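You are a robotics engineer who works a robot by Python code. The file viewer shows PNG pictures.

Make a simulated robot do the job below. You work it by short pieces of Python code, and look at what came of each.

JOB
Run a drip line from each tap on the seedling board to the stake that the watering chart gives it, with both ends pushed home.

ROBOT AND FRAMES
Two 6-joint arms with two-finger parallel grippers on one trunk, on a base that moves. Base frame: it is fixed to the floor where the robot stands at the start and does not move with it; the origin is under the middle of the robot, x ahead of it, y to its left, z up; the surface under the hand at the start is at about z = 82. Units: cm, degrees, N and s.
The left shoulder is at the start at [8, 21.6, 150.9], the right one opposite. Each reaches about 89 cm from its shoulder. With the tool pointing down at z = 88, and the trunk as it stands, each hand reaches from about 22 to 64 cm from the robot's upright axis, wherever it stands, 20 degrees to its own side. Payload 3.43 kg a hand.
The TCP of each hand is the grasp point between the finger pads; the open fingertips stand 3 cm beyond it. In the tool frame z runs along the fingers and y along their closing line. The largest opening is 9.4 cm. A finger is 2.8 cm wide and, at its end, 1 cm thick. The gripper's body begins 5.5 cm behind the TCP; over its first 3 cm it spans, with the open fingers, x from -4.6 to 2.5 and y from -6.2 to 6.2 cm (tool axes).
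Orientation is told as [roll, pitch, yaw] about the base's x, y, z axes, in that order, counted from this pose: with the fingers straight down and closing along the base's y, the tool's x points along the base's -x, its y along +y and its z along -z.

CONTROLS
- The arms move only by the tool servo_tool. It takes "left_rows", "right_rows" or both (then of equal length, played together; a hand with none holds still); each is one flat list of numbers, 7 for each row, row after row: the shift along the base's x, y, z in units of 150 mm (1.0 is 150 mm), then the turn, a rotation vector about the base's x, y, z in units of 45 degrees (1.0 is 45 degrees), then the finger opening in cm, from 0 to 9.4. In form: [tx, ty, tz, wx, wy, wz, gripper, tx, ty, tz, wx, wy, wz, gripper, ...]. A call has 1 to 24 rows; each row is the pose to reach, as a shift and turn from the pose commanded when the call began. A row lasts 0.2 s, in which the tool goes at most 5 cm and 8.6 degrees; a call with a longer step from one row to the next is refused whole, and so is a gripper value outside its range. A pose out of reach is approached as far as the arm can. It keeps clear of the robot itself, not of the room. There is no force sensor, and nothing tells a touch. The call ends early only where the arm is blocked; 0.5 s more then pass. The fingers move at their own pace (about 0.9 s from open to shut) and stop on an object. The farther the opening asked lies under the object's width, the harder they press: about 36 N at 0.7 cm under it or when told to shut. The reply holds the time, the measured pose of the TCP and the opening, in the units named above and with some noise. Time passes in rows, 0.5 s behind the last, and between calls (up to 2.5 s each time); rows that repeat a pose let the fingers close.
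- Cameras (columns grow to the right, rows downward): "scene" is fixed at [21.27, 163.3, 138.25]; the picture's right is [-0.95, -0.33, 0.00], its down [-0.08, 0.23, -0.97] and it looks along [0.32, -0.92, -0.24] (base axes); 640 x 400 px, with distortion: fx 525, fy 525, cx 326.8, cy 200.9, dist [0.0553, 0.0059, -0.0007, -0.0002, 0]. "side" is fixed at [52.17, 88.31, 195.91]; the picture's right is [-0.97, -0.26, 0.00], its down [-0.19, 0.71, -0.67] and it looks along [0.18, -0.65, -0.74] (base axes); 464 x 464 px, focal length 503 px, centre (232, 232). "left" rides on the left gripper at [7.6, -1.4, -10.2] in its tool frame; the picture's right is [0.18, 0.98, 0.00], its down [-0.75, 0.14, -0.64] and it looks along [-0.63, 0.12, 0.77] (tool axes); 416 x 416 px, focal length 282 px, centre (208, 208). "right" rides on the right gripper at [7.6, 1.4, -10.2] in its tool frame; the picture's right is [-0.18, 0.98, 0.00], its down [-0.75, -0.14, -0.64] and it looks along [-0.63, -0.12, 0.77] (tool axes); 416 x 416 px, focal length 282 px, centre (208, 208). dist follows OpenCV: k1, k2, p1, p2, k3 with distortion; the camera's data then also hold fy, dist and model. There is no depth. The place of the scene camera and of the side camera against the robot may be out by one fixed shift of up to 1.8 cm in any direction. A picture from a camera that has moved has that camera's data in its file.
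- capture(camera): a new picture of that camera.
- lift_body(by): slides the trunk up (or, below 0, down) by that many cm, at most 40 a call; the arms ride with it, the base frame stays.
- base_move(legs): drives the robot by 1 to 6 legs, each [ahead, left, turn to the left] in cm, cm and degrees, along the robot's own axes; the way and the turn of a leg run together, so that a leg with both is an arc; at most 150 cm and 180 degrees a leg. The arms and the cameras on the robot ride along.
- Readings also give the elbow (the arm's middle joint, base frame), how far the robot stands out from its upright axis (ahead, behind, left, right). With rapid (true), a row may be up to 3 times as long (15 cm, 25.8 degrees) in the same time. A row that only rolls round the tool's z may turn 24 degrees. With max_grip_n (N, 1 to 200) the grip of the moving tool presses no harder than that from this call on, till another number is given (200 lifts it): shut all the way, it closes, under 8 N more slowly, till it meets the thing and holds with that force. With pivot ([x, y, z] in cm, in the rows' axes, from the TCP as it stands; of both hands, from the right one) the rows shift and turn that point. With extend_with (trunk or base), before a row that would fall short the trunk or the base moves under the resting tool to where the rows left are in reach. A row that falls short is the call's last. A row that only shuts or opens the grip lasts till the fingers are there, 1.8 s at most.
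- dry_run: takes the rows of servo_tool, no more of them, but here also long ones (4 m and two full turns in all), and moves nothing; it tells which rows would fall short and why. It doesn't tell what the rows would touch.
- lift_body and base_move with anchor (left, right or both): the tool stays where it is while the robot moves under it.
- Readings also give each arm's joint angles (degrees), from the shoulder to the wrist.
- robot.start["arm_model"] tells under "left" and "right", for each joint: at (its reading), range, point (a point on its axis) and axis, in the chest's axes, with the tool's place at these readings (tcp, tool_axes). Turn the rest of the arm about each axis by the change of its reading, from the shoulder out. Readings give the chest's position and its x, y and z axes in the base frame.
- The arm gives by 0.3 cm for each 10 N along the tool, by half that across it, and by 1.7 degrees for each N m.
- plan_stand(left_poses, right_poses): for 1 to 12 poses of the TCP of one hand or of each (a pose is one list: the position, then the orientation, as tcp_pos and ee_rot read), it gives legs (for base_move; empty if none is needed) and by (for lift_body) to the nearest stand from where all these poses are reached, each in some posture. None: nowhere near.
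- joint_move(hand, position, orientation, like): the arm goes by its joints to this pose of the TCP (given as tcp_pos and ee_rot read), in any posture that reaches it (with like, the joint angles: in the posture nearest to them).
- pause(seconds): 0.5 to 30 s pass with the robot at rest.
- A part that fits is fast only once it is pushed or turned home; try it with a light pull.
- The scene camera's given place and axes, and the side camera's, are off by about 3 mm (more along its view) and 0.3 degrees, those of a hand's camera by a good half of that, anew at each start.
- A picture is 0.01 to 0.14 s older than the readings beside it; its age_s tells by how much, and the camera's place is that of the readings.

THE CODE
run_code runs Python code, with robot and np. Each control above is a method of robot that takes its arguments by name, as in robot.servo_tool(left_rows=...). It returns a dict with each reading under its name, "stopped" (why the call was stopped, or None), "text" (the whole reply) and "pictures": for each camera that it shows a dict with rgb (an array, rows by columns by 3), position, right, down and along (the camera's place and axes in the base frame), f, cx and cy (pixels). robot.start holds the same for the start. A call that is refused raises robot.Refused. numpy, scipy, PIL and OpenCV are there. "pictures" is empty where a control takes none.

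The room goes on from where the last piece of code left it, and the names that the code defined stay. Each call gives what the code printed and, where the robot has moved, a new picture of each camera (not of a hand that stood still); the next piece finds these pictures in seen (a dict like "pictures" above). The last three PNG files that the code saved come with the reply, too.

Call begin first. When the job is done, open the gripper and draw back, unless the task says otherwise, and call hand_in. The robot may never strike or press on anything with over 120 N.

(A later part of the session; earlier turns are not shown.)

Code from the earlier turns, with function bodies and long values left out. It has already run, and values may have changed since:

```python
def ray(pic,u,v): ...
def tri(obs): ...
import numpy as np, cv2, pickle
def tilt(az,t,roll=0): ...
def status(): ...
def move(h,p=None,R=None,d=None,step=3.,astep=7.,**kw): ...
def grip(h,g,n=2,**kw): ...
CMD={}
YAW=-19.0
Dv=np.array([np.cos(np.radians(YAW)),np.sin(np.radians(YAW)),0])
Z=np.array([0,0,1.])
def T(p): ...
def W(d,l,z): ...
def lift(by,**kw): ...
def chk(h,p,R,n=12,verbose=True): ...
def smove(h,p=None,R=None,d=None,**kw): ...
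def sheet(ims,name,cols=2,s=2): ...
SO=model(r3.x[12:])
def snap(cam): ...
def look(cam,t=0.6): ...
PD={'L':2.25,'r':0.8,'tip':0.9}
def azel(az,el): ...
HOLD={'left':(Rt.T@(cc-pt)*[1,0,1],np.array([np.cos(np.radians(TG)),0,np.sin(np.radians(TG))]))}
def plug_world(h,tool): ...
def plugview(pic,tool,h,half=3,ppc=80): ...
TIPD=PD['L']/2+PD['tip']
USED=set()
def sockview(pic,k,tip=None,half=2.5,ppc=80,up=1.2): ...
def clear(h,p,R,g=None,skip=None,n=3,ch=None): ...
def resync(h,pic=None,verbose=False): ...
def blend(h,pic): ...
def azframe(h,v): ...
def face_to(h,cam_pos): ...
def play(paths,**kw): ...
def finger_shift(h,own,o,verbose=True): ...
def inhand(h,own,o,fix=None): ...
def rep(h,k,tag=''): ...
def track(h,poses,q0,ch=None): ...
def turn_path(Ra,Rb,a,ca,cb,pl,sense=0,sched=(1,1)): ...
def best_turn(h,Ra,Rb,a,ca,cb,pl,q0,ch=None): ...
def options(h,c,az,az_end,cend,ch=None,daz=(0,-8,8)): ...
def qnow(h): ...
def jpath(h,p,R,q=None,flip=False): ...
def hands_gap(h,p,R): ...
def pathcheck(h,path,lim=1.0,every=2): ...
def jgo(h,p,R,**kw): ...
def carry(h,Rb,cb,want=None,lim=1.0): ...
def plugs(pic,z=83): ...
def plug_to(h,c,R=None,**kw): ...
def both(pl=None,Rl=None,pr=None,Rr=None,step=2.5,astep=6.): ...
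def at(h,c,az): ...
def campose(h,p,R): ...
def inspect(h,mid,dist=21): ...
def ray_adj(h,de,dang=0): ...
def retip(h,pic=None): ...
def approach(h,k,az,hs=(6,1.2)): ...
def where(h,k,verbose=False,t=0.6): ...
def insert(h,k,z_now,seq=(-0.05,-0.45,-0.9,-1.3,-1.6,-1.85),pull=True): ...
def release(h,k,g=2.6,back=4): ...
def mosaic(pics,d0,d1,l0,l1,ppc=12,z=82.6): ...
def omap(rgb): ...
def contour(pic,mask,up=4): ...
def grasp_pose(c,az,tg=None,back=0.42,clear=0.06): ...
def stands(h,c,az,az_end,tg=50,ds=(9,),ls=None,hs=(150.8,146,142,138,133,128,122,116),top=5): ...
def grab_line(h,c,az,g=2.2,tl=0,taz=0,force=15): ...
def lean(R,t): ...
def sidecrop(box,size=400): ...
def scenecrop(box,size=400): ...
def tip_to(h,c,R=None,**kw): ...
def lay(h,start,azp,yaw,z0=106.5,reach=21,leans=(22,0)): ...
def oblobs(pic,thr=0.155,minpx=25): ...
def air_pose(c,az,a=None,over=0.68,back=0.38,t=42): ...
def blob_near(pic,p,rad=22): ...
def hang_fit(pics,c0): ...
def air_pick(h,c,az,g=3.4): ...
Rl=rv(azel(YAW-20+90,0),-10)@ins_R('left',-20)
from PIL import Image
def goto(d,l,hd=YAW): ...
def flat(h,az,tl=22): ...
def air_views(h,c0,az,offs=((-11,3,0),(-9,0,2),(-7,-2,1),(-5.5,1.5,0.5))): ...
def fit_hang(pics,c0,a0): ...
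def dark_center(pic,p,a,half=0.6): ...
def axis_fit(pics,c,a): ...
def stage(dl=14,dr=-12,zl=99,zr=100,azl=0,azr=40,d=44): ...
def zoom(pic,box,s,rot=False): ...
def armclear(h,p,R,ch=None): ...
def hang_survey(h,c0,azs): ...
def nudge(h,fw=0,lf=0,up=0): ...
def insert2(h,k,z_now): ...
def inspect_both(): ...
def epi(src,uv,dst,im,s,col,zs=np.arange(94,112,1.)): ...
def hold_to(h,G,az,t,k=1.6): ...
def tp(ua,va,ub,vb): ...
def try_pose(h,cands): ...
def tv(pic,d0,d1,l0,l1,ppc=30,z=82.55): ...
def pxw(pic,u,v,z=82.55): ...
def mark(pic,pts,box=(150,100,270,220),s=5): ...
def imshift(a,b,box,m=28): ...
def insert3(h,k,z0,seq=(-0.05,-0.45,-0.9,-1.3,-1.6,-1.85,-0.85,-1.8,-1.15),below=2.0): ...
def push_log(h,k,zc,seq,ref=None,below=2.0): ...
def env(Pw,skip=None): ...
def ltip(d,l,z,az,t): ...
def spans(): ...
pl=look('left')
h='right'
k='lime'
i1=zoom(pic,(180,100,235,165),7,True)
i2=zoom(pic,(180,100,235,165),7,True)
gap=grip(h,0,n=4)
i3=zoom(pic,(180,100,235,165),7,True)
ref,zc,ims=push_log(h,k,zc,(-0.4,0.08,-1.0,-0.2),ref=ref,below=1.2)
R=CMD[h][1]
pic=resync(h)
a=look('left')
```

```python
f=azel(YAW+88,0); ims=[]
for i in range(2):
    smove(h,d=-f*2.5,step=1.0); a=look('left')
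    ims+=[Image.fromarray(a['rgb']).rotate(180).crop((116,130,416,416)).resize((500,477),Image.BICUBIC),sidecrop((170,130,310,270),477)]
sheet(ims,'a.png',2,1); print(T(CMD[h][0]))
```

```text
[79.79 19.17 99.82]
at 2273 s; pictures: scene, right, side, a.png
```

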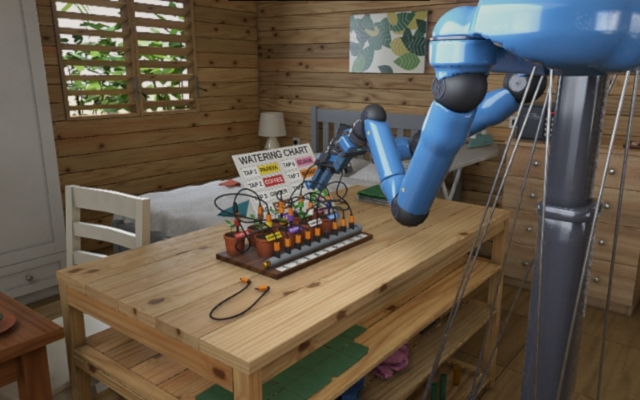

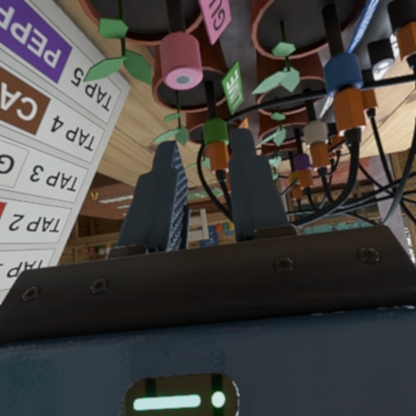

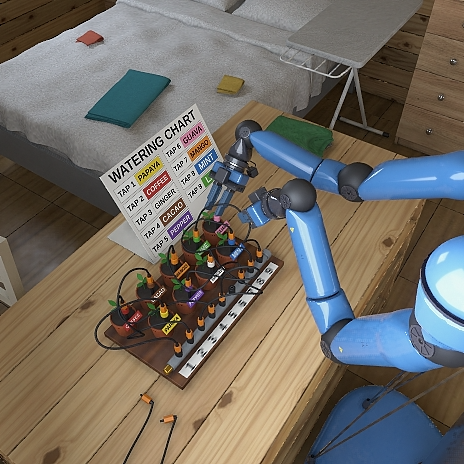

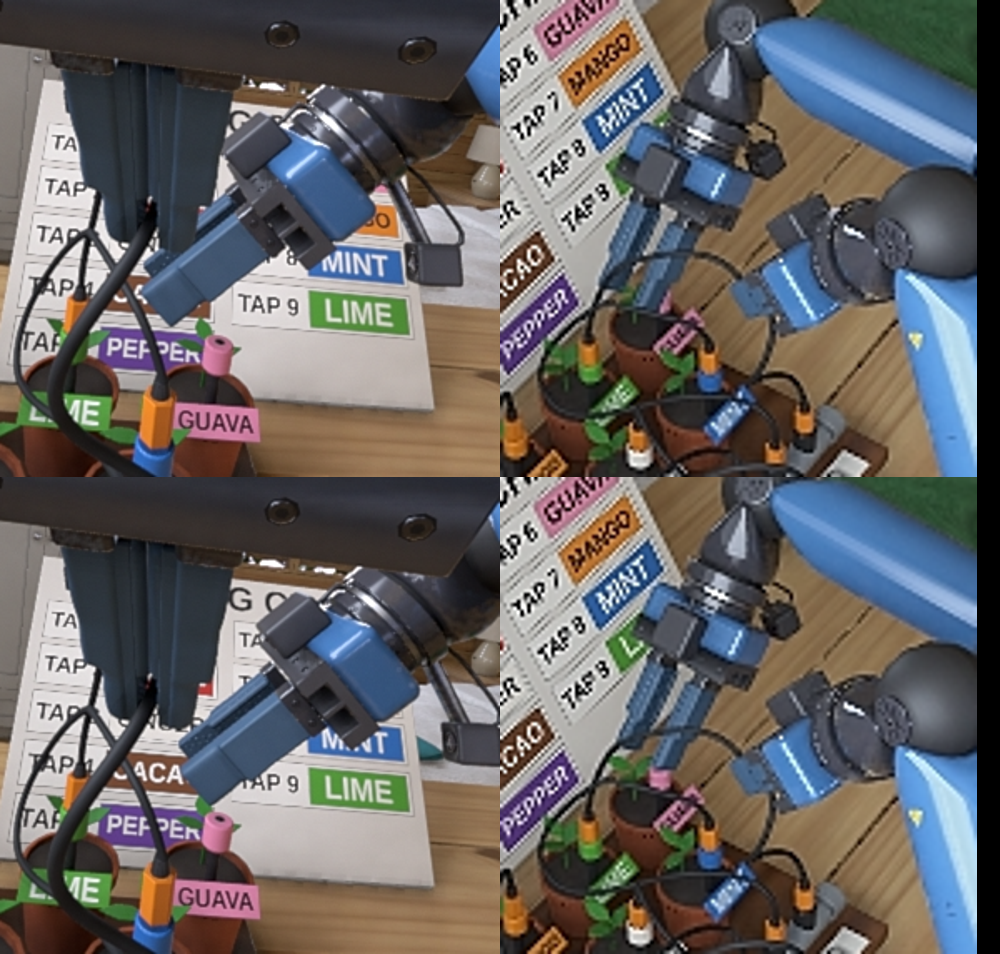

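```python
smove(h,d=-f*8+Z*2,step=1.5); pic=resync(h); a=look('left')
sheet([Image.fromarray(pic['rgb']).rotate(180).crop((58,130,358,416)).resize((750,715),Image.BICUBIC),sidecrop((110,150,310,350),715)],'a.png',2,1); print(T(CMD[h][0]))
```

```text
[ 79.41  11.45 101.84]
at 2276 s; pictures: scene, right, side, a.png
```

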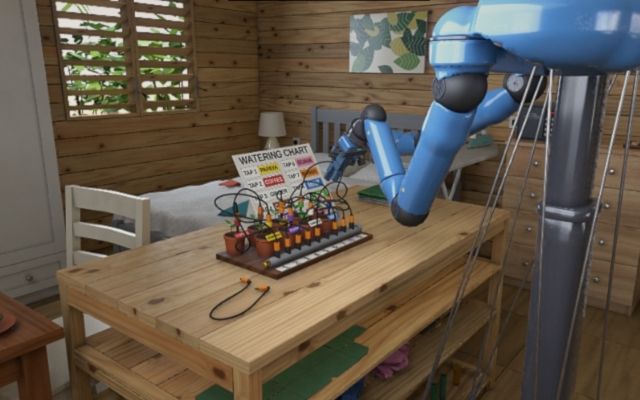

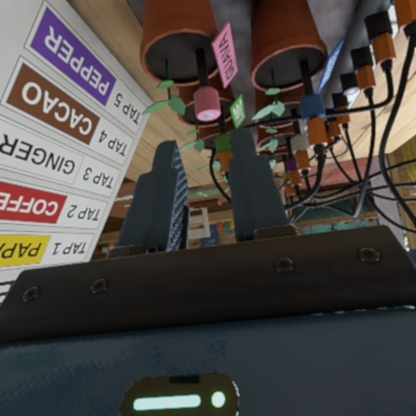

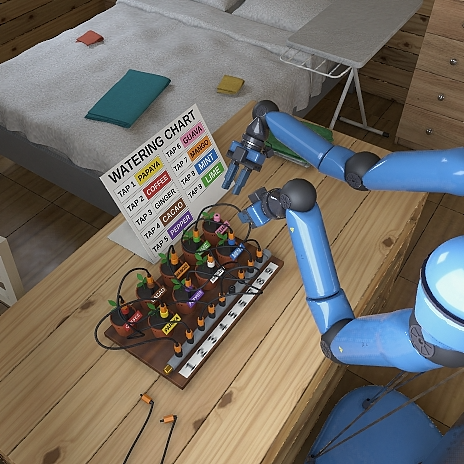

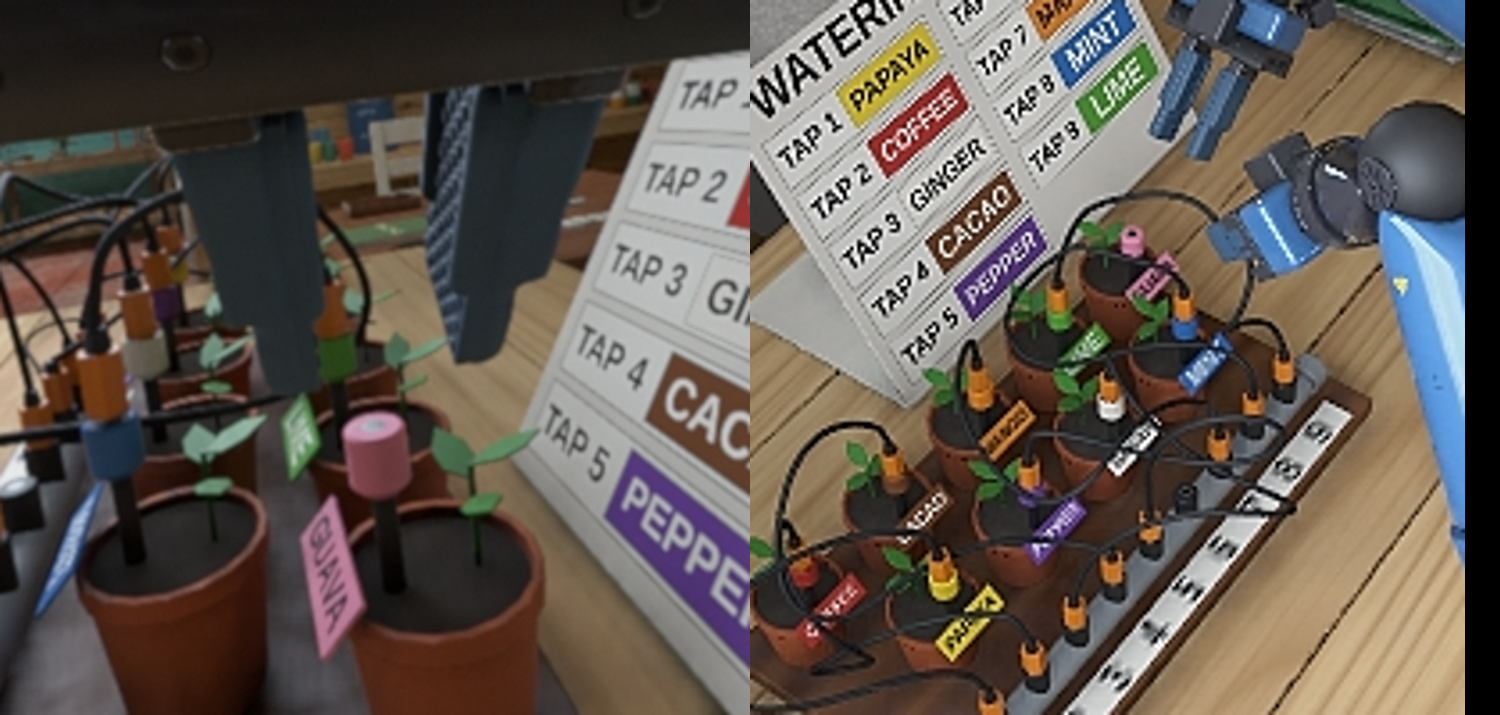

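```python
print(TIPD,PD)
c9=SO[9]+Z*(TIPD-0.95)
for az in (70,80,90):
    p,R,hold=air_pose(c9,az); f=azel(YAW+az,0)
    print(az,chk('right',p-f*6+Z*2,R),round(hands_gap('right',p,R),1),clear('right',p,R,g=2.6,skip=9))
```

```text
2.05 {'L': 2.2, 'r': 0.78, 'tip': 0.95}
70 (np.float64(11.8), np.float64(8.4), array([  11.23,   11.53,    0.  ,  100.06,   42.16, -100.12,  -68.87])) 12.1 [(1.4, 'finger', 'pipe'), (1.4, 'finger', 'pot mint'), (2.6, 'finger', 8)]
80 (np.float64(9.7), np.float64(6.7), array([  11.57,   17.44,    0.  ,   91.74,   43.82, -104.99,  -77.81])) 12.3 [(1.1, 'finger', 'pot mint'), (1.4, 'finger', 'pipe'), (2.8, 'finger', 8)]
90 (np.float64(6.0), np.float64(5.5), array([  11.09,   23.57,    0.  ,   82.45,   44.04, -109.02,  -86.92])) 12.1 [(0.9, 'finger', 'pot mint'), (1.4, 'finger', 'pipe'), (3.1, 'finger', 8)]
at 2276 s; pictures: none, as the robot has not moved
```

```python
az=80; p9,R9,hold9=air_pose(c9,az); f=azel(YAW+az,0)
smove(h,W(76,8,102),R9,step=2); smove(h,p9-f*9+Z*4,R9,step=2); print(hands_gap(h,*CMD[h]))
smove(h,p9-f*5+Z*0.8,R9,step=1.5); pic=resync(h)
sheet([Image.fromarray(pic['rgb']).rotate(180).crop((58,130,358,416)).resize((750,715),Image.BICUBIC),sockview(pic,9,ppc=140)],'a.png',2,1); print(T(CMD[h][0]))
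```

```text
16.395191993112366
[63.53 12.81 91.91]
at 2280 s; pictures: scene, right, side, a.png
```

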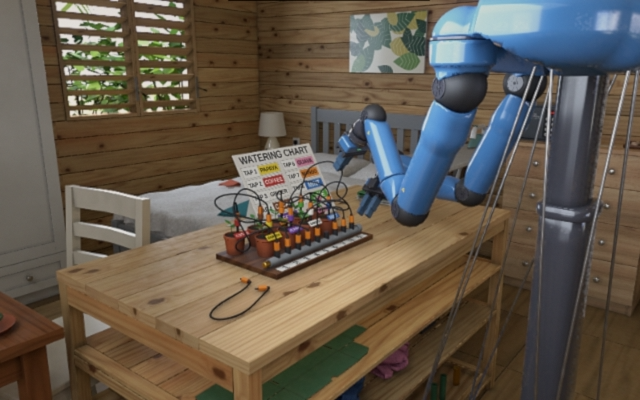

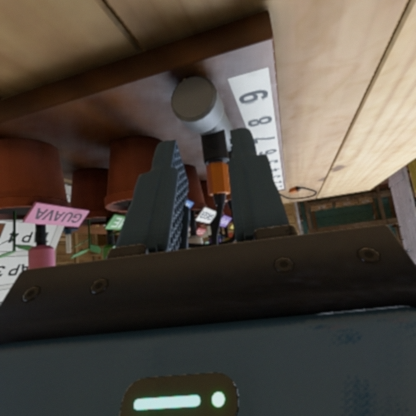

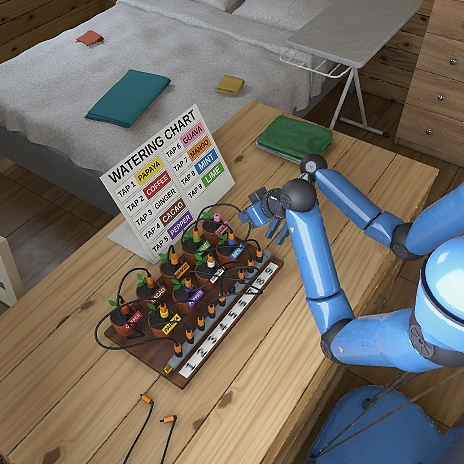

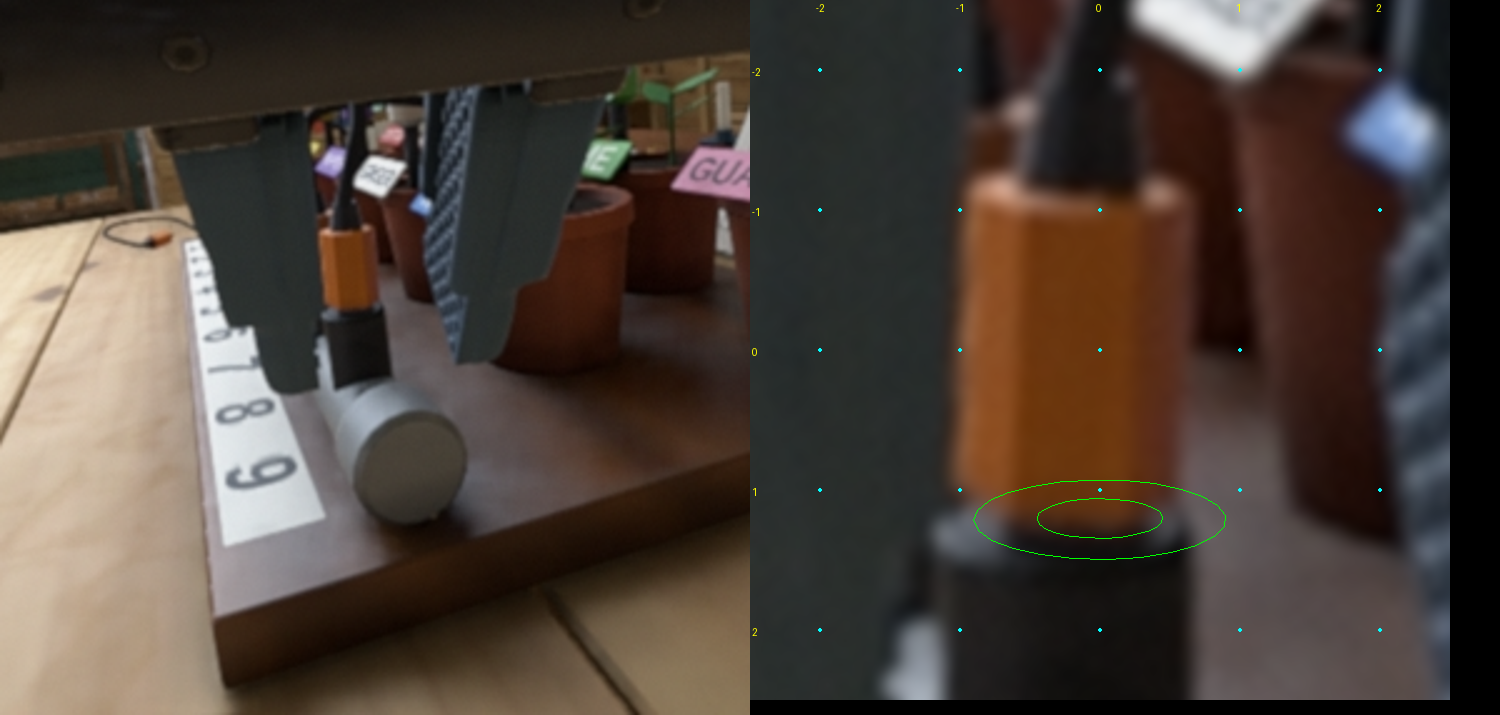

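```python
c9b=c9-Dv*0.2+Z*0.2; p9,R9,hold9=air_pose(c9b,az)
smove(h,p9-f*2,R9,step=1.0); a=look(h)
smove(h,p9,R9,step=.7); b=look(h)
HOLD[h]=hold9
sheet([sockview(a,9,ppc=90),sockview(b,9,ppc=90),zoom(b,(150,100,270,200),4.5,True)],'a.png',3,1)
c1,e=tri([(x,*blob_near(x,c9b)[:2]) for x in (pic,a,b)]); print(T(c1),np.round(e,1),T(c9b))
```

```text
[62.83 13.64 91.24] [[ 5.5  2.1]
 [ 0.7  0.6]
 [-9.7 -4.2]] [64.69 20.17 89.46]
at 2284 s; pictures: scene, right, side, a.png
```

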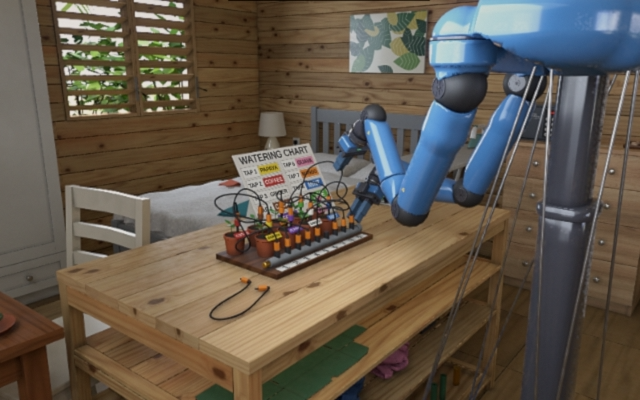

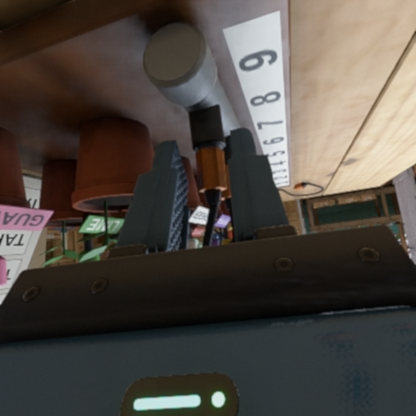

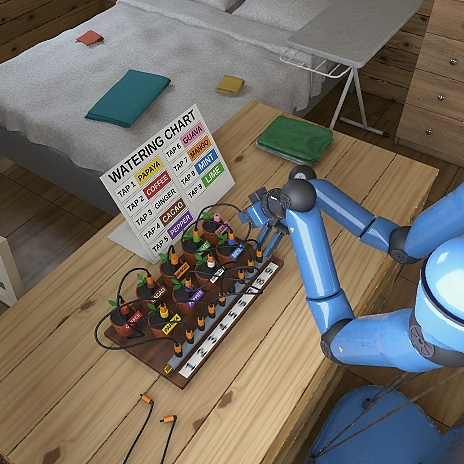

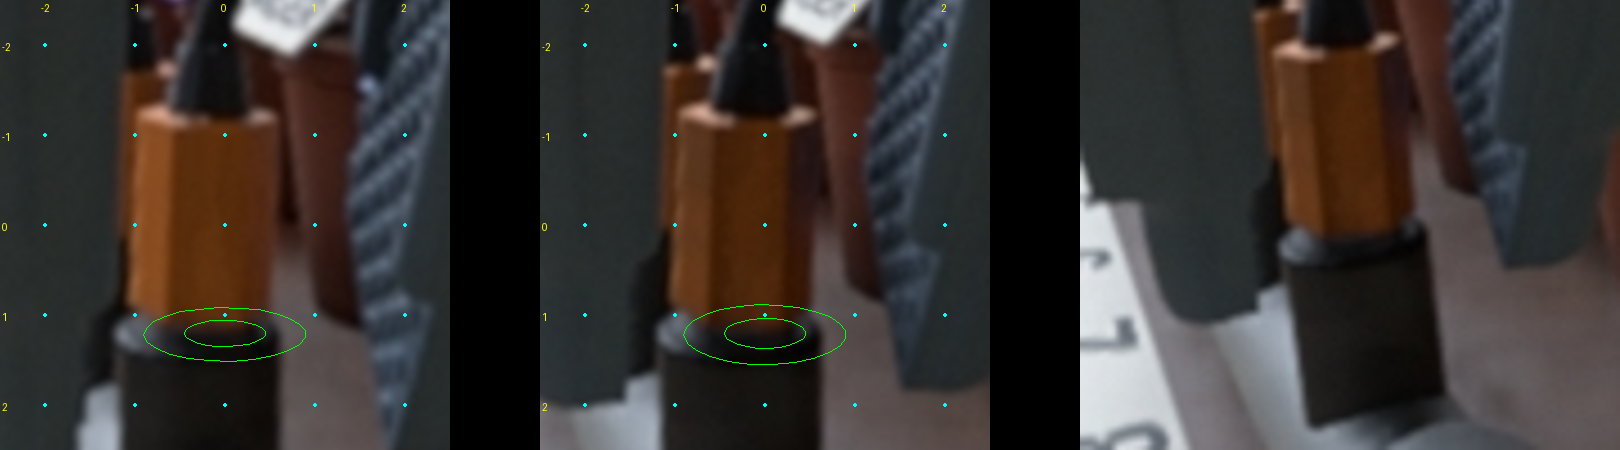

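```python
im,_=plugview(b,b['tool'],h,2.5,110); sheet([im],'a.png',1,1); print(T(plug_world(h,b['tool'])[0]))
```

```text
[64.78 20.17 89.59]
at 2284 s; pictures: a.png
```

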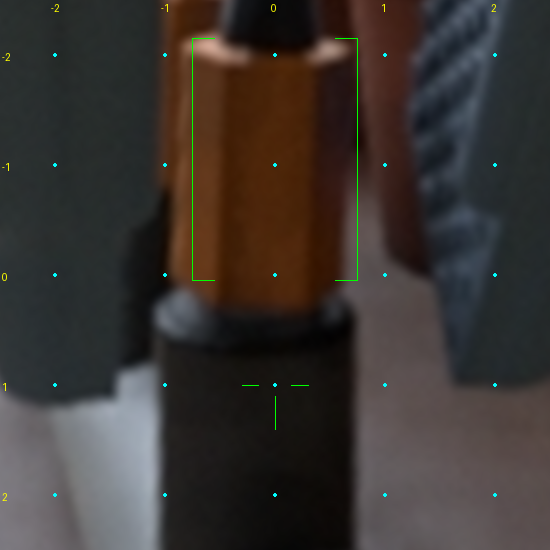

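```python
nudge(h,lf=0.12,up=-0.03); gap=grip(h,0,n=4); pic=look(h); print(gap); i0=zoom(pic,(180,100,235,165),7,True)
ref,zc,ims=push_log(h,9,0.,(-0.4,-0.75,-1.05,-1.25),below=1.0)
sheet([i0]+ims,'a.png',5,1)
```

```text
1.26
-0.4 travel 0.0 side 0.0 1.0 gap 1.26
-0.75 travel 0.09 side -0.0 0.98 gap 1.26
-1.05 travel 0.09 side -0.0 0.98 gap 1.26
-1.25 travel 0.12 side -0.01 0.98 gap 1.26
at 2291 s; pictures: scene, right, side, a.png
```

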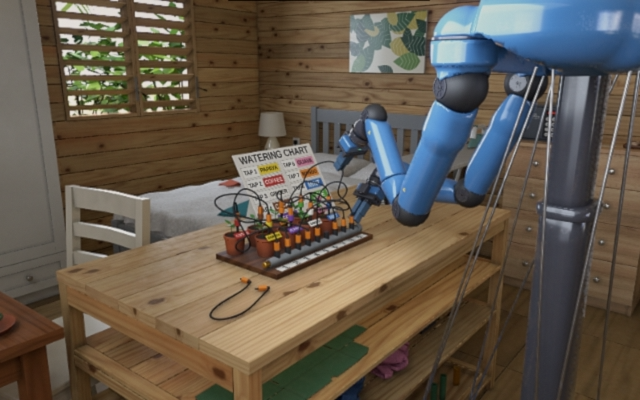

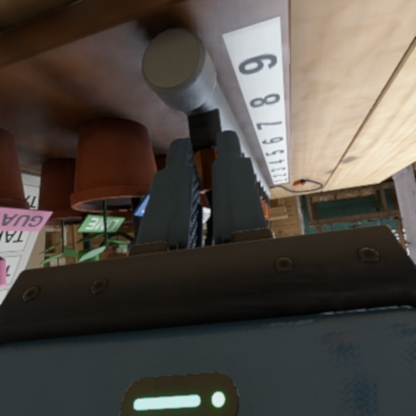

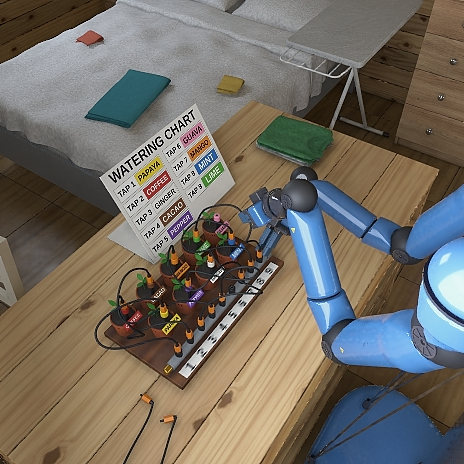

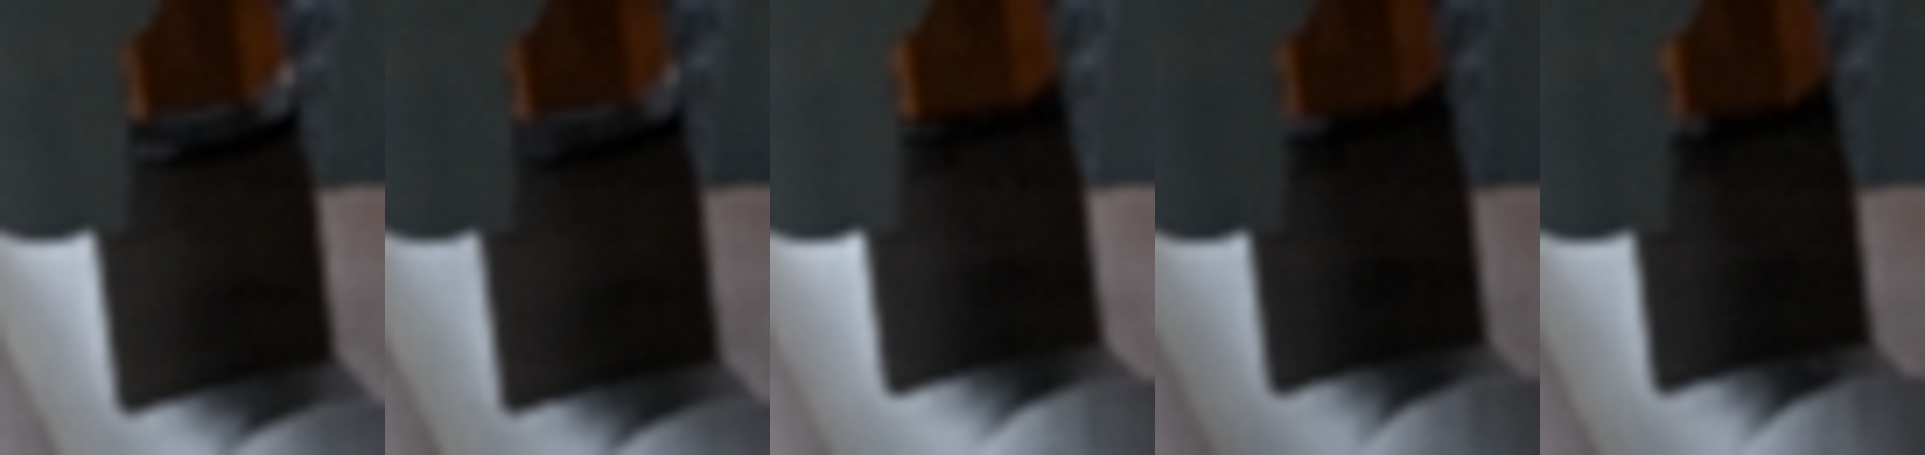

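```python
ref,zc,ims=push_log(h,9,zc,(-0.5,0.02,-1.0,-0.25),ref=ref,below=1.0)
grip(h,2.6,n=2); move(h,d=-f*3+Z*0.4,step=1.0); pic=resync(h)
sheet(ims+[sockview(pic,9,ppc=90)],'a.png',5,1)
```

```text
-0.5 travel 0.1 side -0.0 0.98 gap 1.26
0.02 travel 0.09 side 0.01 0.98 gap 1.26
-1.0 travel 0.1 side -0.0 0.98 gap 1.26
-0.25 travel 0.1 side -0.0 0.98 gap 1.26
at 2300 s; pictures: scene, right, side
```

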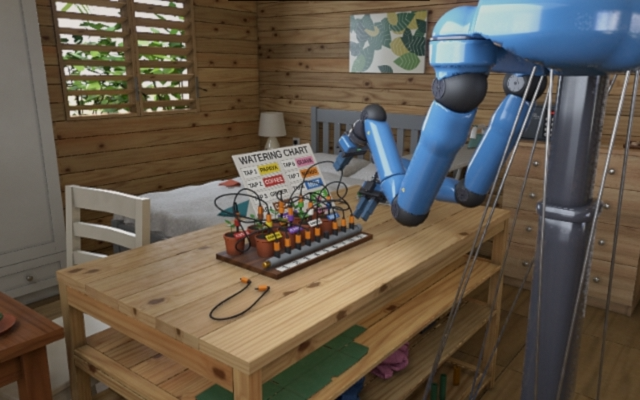

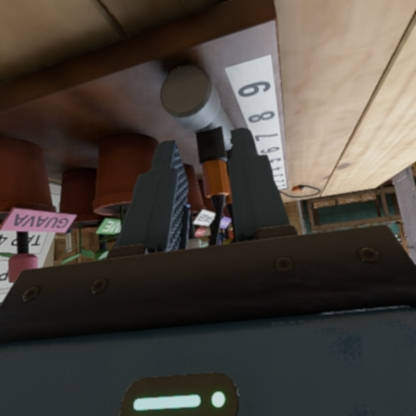

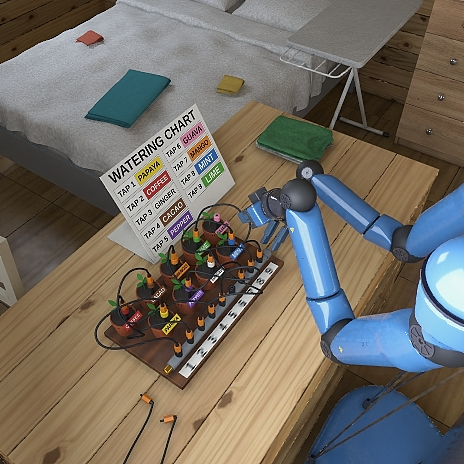

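```python
v9=sockview(pic,9,ppc=110)
smove(h,d=-f*6+Z*3,step=1.5)
def campt(h,cam,target,az,t,uv=(208,90)):
    """tool pose that puts the camera at cam-distance from target, seen at pixel uv"""
    R=tilt(YAW+az,t,0); cp=campose(h,np.zeros(3),R); _,d=ray(cp,*uv); return np.array(target)-(cp['position']+d*cam),R
p,R=campt(h,42,W(68,32,98),80,60,(208,85)); print(T(p),chk(h,p,R),clear(h,p,R),hands_gap(h,p,R))
sheet([v9],'b.png',1,1)
```

```text
[ 62.44   4.48 109.58] (np.float64(-3.6), np.float64(3.2), array([  25.5 ,   27.02,    0.  ,   99.08,   72.08, -118.59,  -62.6 ])) [(15.6, 'arm', 'table'), (20.4, 'finger', 9), (20.5, 'finger', 'mint')] 15.69713779633561
at 2301 s; pictures: scene, right, side, b.png
```

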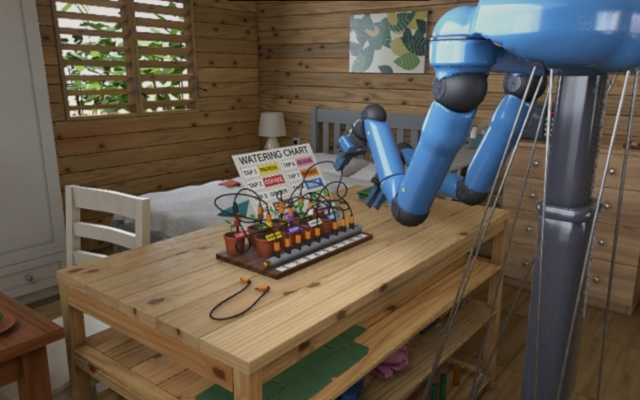

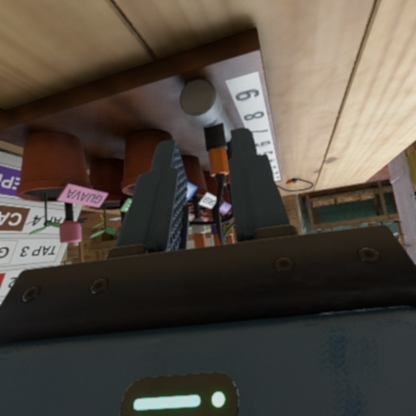

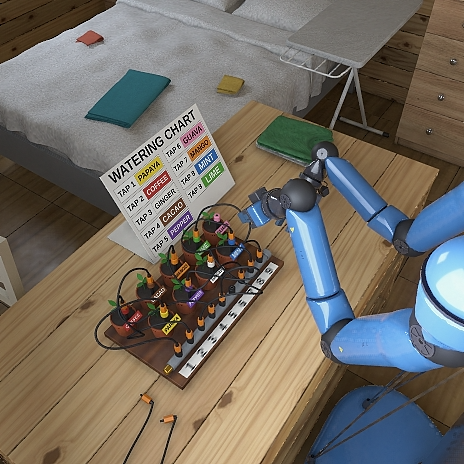

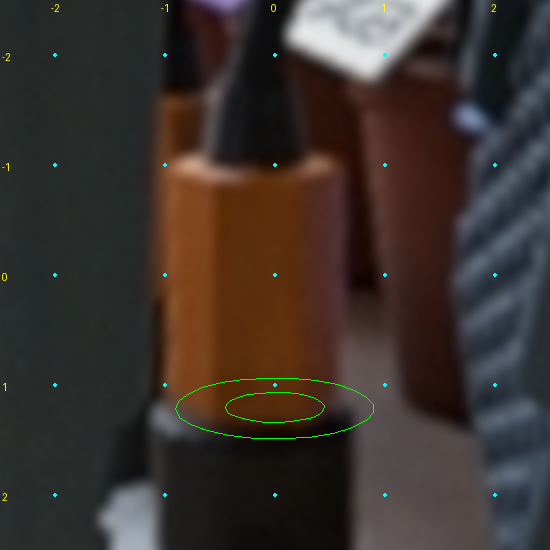

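```python
p,R=campt(h,42,W(68,32,98),72,52,(208,100)); print(T(p),chk(h,p,R),hands_gap(h,p,R))
smove(h,p,R,step=2.5); o1=resync(h)
def spans2(tip): return round(np.linalg.norm(tip-SO[9]-Z*3.3),1),round(np.linalg.norm(tip-SO['lime']-Z*3.3),1)
print(spans2(W(67,26,107.5)),spans2(W(68.5,29,106.5)))
pl,Rl=ltip(68.5,29,106.5,-20,42); print(chk('left',pl,Rl),clear('left',pl,Rl))
smove('left',pl,Rl,step=1.0); o2=look(h); a=snap('left')
sheet([Image.fromarray(o2['rgb']).rotate(180).crop((58,160,358,416)).resize((750,640),Image.BICUBIC),sidecrop((150,170,310,330),640)],'c.png',2,1)
```

```text
[ 58.73   6.8  111.61] (np.float64(-5.7), np.float64(3.8), array([  23.21,   22.23,    0.  ,  117.06,   65.96, -120.74,  -49.1 ])) 13.077607908721859
Traceback (most recent call last):
  File "code251", line 2, in <module>
    smove(h,p,R,step=2.5); o1=resync(h)
    ~~~~~^^^^^^^^^^^^^^^^
  File "code6", line 14, in smove
    if w<-0.5 or b>40: raise Exception(f'bad path {w} {b} {q}')
                       ^^^^^^^^^^^^^^^^^^^^^^^^^^^^^^^^^^^^^^^^
Exception: bad path -5.7 3.8 [  23.21   22.23    0.    117.06   65.96 -120.74  -49.1 ]
at 2301 s; pictures: none, as the robot has not moved
```

```python
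for az_ in (60,70,80):
  for t in (35,45,55,65):
    for uv in ((208,100),(130,140),(290,130)):
        p,R=campt(h,42,W(68,32,98),az_,t,uv); c_=chk(h,p,R)
        if c_[0]>2: print(az_,t,uv,T(p),c_[0],round(hands_gap(h,p,R),1),clear(h,p,R,n=1))
```

```text
60 55 (290, 130) [ 62.23   2.95 104.33] 6.1 18.3 [(13.7, 'arm', 'table')]
60 65 (208, 100) [ 52.51   7.22 105.22] 6.0 15.2 [(16.4, 'arm', 'table')]
60 65 (130, 140) [ 43.58  14.78 101.73] 6.4 13.7 [(13.4, 'cam', 'table')]
60 65 (290, 130) [61.89  2.36 99.36] 7.2 21.1 [(11.1, 'cam', 'table')]
70 55 (290, 130) [ 67.36   2.39 104.33] 5.2 20.0 [(15.7, 'arm', 'table')]
70 65 (208, 100) [ 57.04   4.91 105.22] 3.5 16.5 [(14.1, 'arm', 'table')]
70 65 (130, 140) [ 46.95  10.8  101.73] 4.9 15.6 [(13.4, 'cam', 'table')]
70 65 (290, 130) [67.13  1.75 99.36] 6.9 22.7 [(11.1, 'cam', 'table')]
80 55 (290, 130) [ 72.51   2.73 104.33] 4.5 21.0 [(15.6, 'finger', 'pot guava')]
80 65 (290, 130) [72.4   2.06 99.36] 6.6 22.9 [(11.1, 'cam', 'table')]
at 2301 s; pictures: none, as the robot has not moved
```

```python
p,R=campt(h,42,W(68,32,98),70,65,(208,100)); smove(h,p,R,step=2.5); o1=resync(h)
def spans2(tip): return round(np.linalg.norm(tip-SO[9]-Z*3.3),1),round(np.linalg.norm(tip-SO['lime']-Z*3.3),1)
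print(spans2(W(67,26,107.5)),spans2(W(68.5,28.5,106.5)))
pl,Rl=ltip(68.5,28.5,106.5,-14,42); print(chk('left',pl,Rl),clear('left',pl,Rl))
smove('left',pl,Rl,step=1.0); o2=look(h); a=snap('left')
sheet([Image.fromarray(o2['rgb']).rotate(180).crop((58,160,358,416)).resize((750,640),Image.BICUBIC),sidecrop((150,170,310,330),640)],'c.png',2,1)
```

```text
(np.float64(17.2), np.float64(16.6)) (np.float64(17.6), np.float64(14.6))
(np.float64(17.0), np.float64(2.4), array([-26.28,  22.75,   0.  , 115.51,  -8.05, -96.82,   8.02])) [(9.3, 'finger', 'ginger'), (9.5, 'finger', 'mint'), (13.4, 'finger', 'pot ginger')]
at 2305 s; pictures: scene, right, left, side, c.png
```

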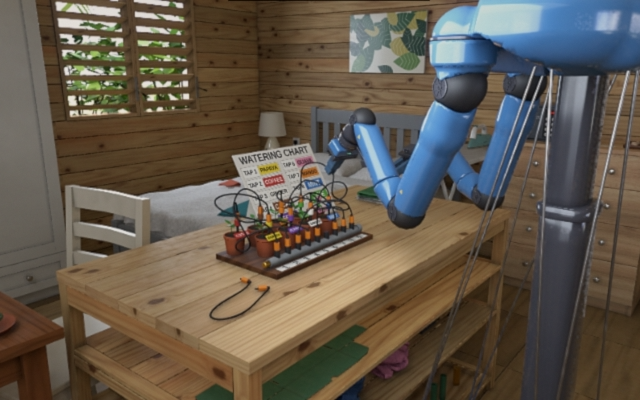

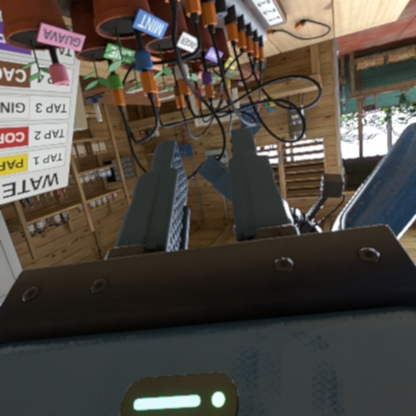

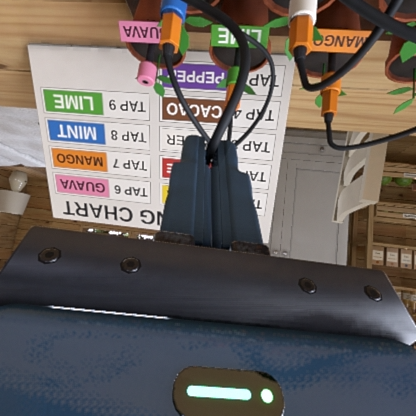

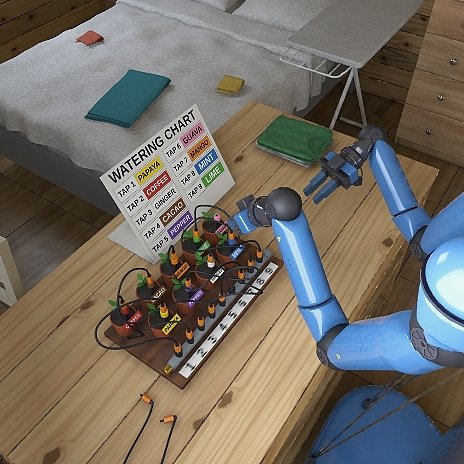

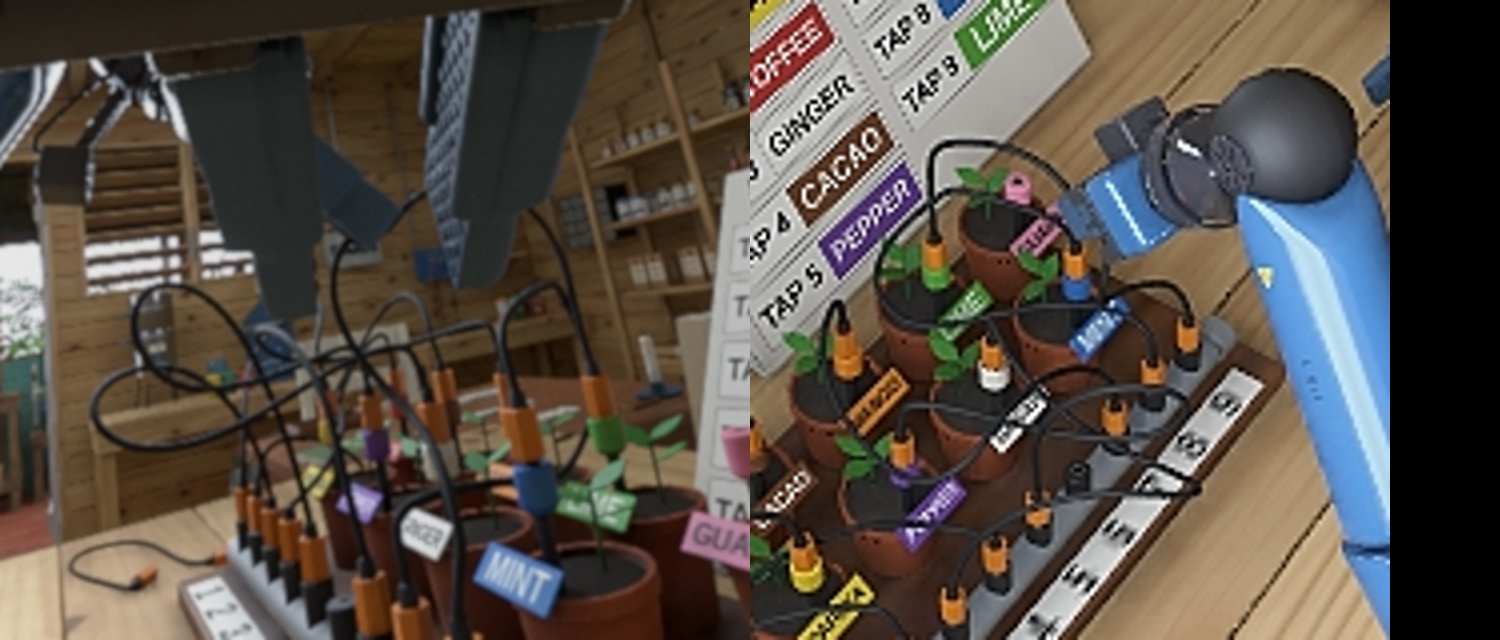

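```python
grip('left',3.0,n=2,max_grip_n=200); o2=look(h,1.5); a=snap('left')
sheet([Image.fromarray(o2['rgb']).rotate(180).crop((58,160,358,416)).resize((750,640),Image.BICUBIC),sidecrop((150,170,310,330),640)],'a.png',2,1)
```

```text
at 2308 s; pictures: scene, left, side, a.png
```

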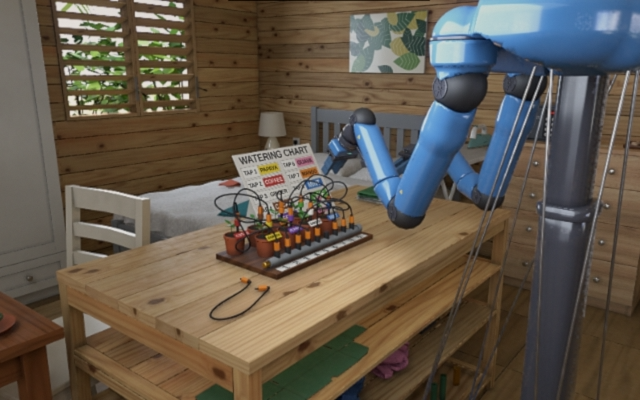

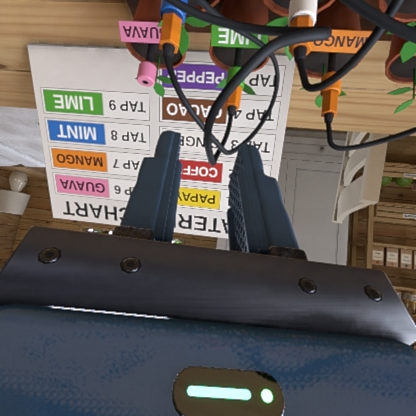

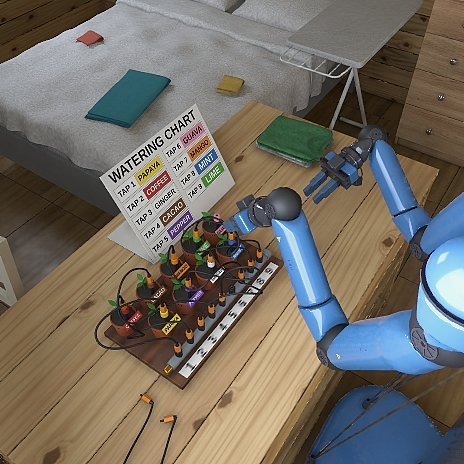

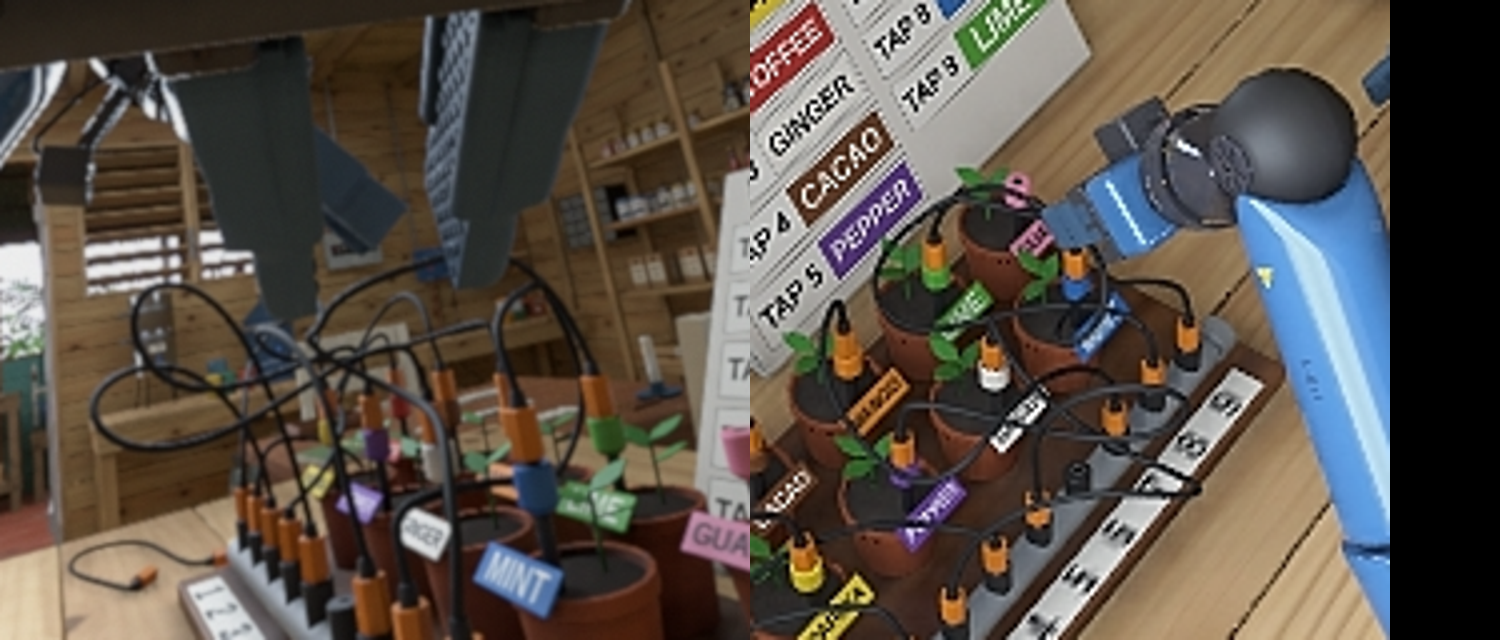

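```python
smove('left',d=Z*4-Dv*1.5,step=1.2); print(T(CMD['left'][0]))
V=[]
p,R=campt('left',34,W(64,33,97),-5,20,(208,95)); print(T(p),chk('left',p,R),hands_gap('left',p,R))
smove('left',p,R,step=2.0); a=resync('left'); V.append(a); V.append(look('right'))
sheet([Image.fromarray(a['rgb']).rotate(180).crop((0,160,416,416)).resize((1248,768),Image.BICUBIC)],'a.png',1,1)
```

```text
[ 65.05  28.99 112.73]
[ 53.85  33.36 116.74] (np.float64(-30.3), np.float64(6.0), array([ -28.4 ,   33.08,    0.  ,  131.5 ,  -13.63, -145.31,   10.58])) 25.25871327120147
Traceback (most recent call last):
  File "code255", line 4, in <module>
    smove('left',p,R,step=2.0); a=resync('left'); V.append(a); V.append(look('right'))
    ~~~~~^^^^^^^^^^^^^^^^^^^^^
  File "code6", line 14, in smove
    if w<-0.5 or b>40: raise Exception(f'bad path {w} {b} {q}')
                       ^^^^^^^^^^^^^^^^^^^^^^^^^^^^^^^^^^^^^^^^
Exception: bad path -30.3 6.0 [ -28.4    33.08    0.    131.5   -13.63 -145.31   10.58]
at 2309 s; pictures: scene, left, side
```

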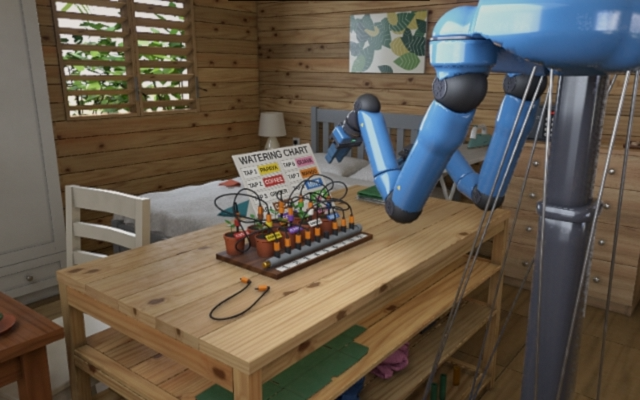

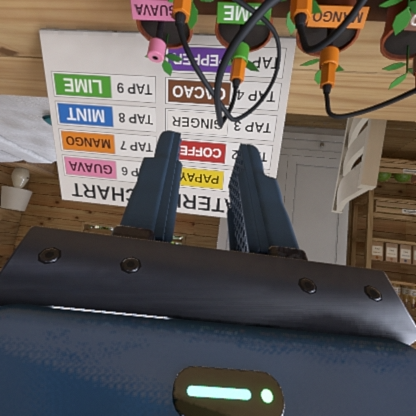

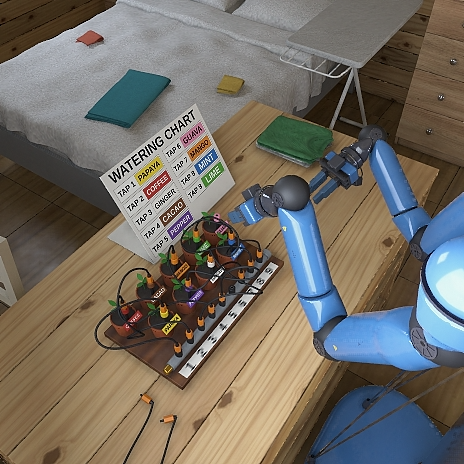

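```python
V=[look('right')]
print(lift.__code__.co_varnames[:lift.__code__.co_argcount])
r=lift(8); resync('left'); resync('right'); V.append(look('right'))
goto(-6,28.8); print(status())
for az_ in (-25,-5,15):
  for t in (20,30,42):
    p,R=campt('left',36,W(64,33,97),az_,t,(208,95)); c_=chk('left',p,R)
    print(az_,t,T(p),c_[0],round(hands_gap('left',p,R),1))
```

```text
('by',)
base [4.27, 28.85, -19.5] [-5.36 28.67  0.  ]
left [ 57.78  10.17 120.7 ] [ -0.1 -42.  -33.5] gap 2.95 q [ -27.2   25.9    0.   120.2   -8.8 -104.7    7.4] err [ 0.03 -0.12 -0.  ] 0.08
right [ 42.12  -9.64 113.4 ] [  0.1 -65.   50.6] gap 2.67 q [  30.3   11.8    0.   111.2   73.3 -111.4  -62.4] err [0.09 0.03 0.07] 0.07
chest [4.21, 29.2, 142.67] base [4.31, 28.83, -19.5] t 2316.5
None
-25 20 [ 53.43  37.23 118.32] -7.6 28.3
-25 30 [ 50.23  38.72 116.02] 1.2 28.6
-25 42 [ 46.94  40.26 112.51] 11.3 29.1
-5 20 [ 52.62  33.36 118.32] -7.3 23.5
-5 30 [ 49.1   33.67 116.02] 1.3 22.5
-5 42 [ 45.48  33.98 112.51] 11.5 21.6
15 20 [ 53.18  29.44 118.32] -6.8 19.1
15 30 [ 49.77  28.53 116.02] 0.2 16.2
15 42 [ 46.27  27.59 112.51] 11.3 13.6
at 2316 s; pictures: scene, right, left, side
```

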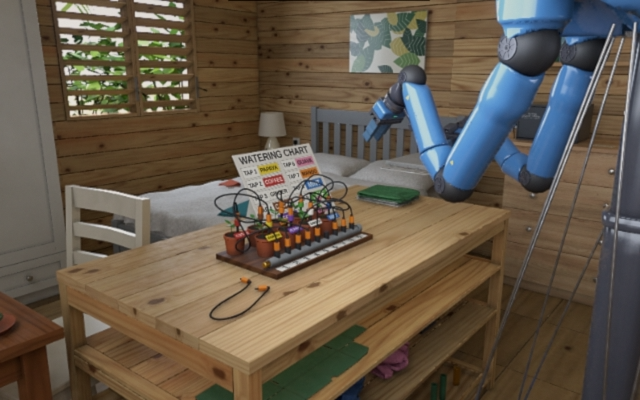

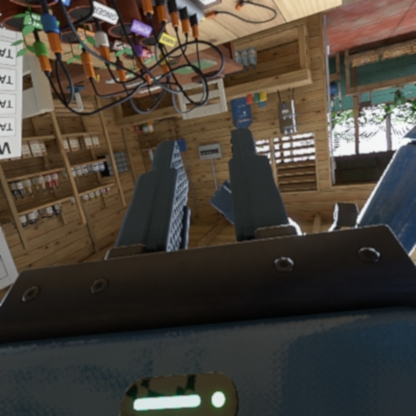

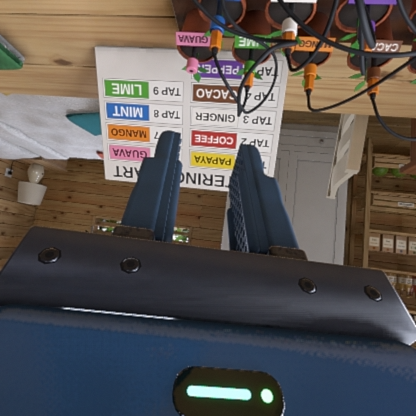

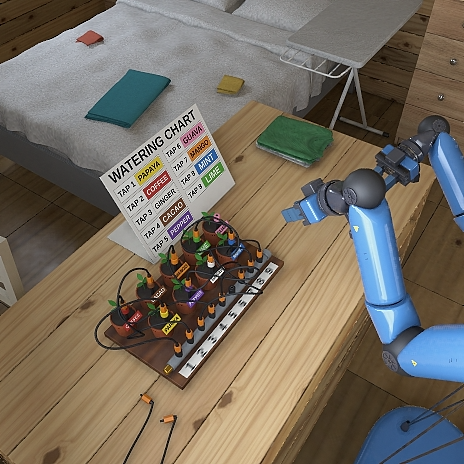

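```python
grip('left',7,n=1)
for az_,t in ((0,36),(-28,36)):
    p,R=campt('left',36,W(64,33,96),az_,t,(208,95)); smove('left',p,R,step=2.0); V.append(resync('left'))
V.append(snap('side')); V.append(snap('scene'))
sheet([Image.fromarray(a['rgb']).rotate(180).crop((58,200,358,416)).resize((900,648),Image.BICUBIC) for a in V[2:4]],'a.png',2,1)
sheet([sidecrop((160,200,290,330),780),Image.fromarray(V[-1]['rgb']).crop((240,160,380,280)).resize((910,780),Image.BICUBIC)],'b.png',2,1)
```

```text
at 2322 s; pictures: scene, left, side, a.png, b.png
```

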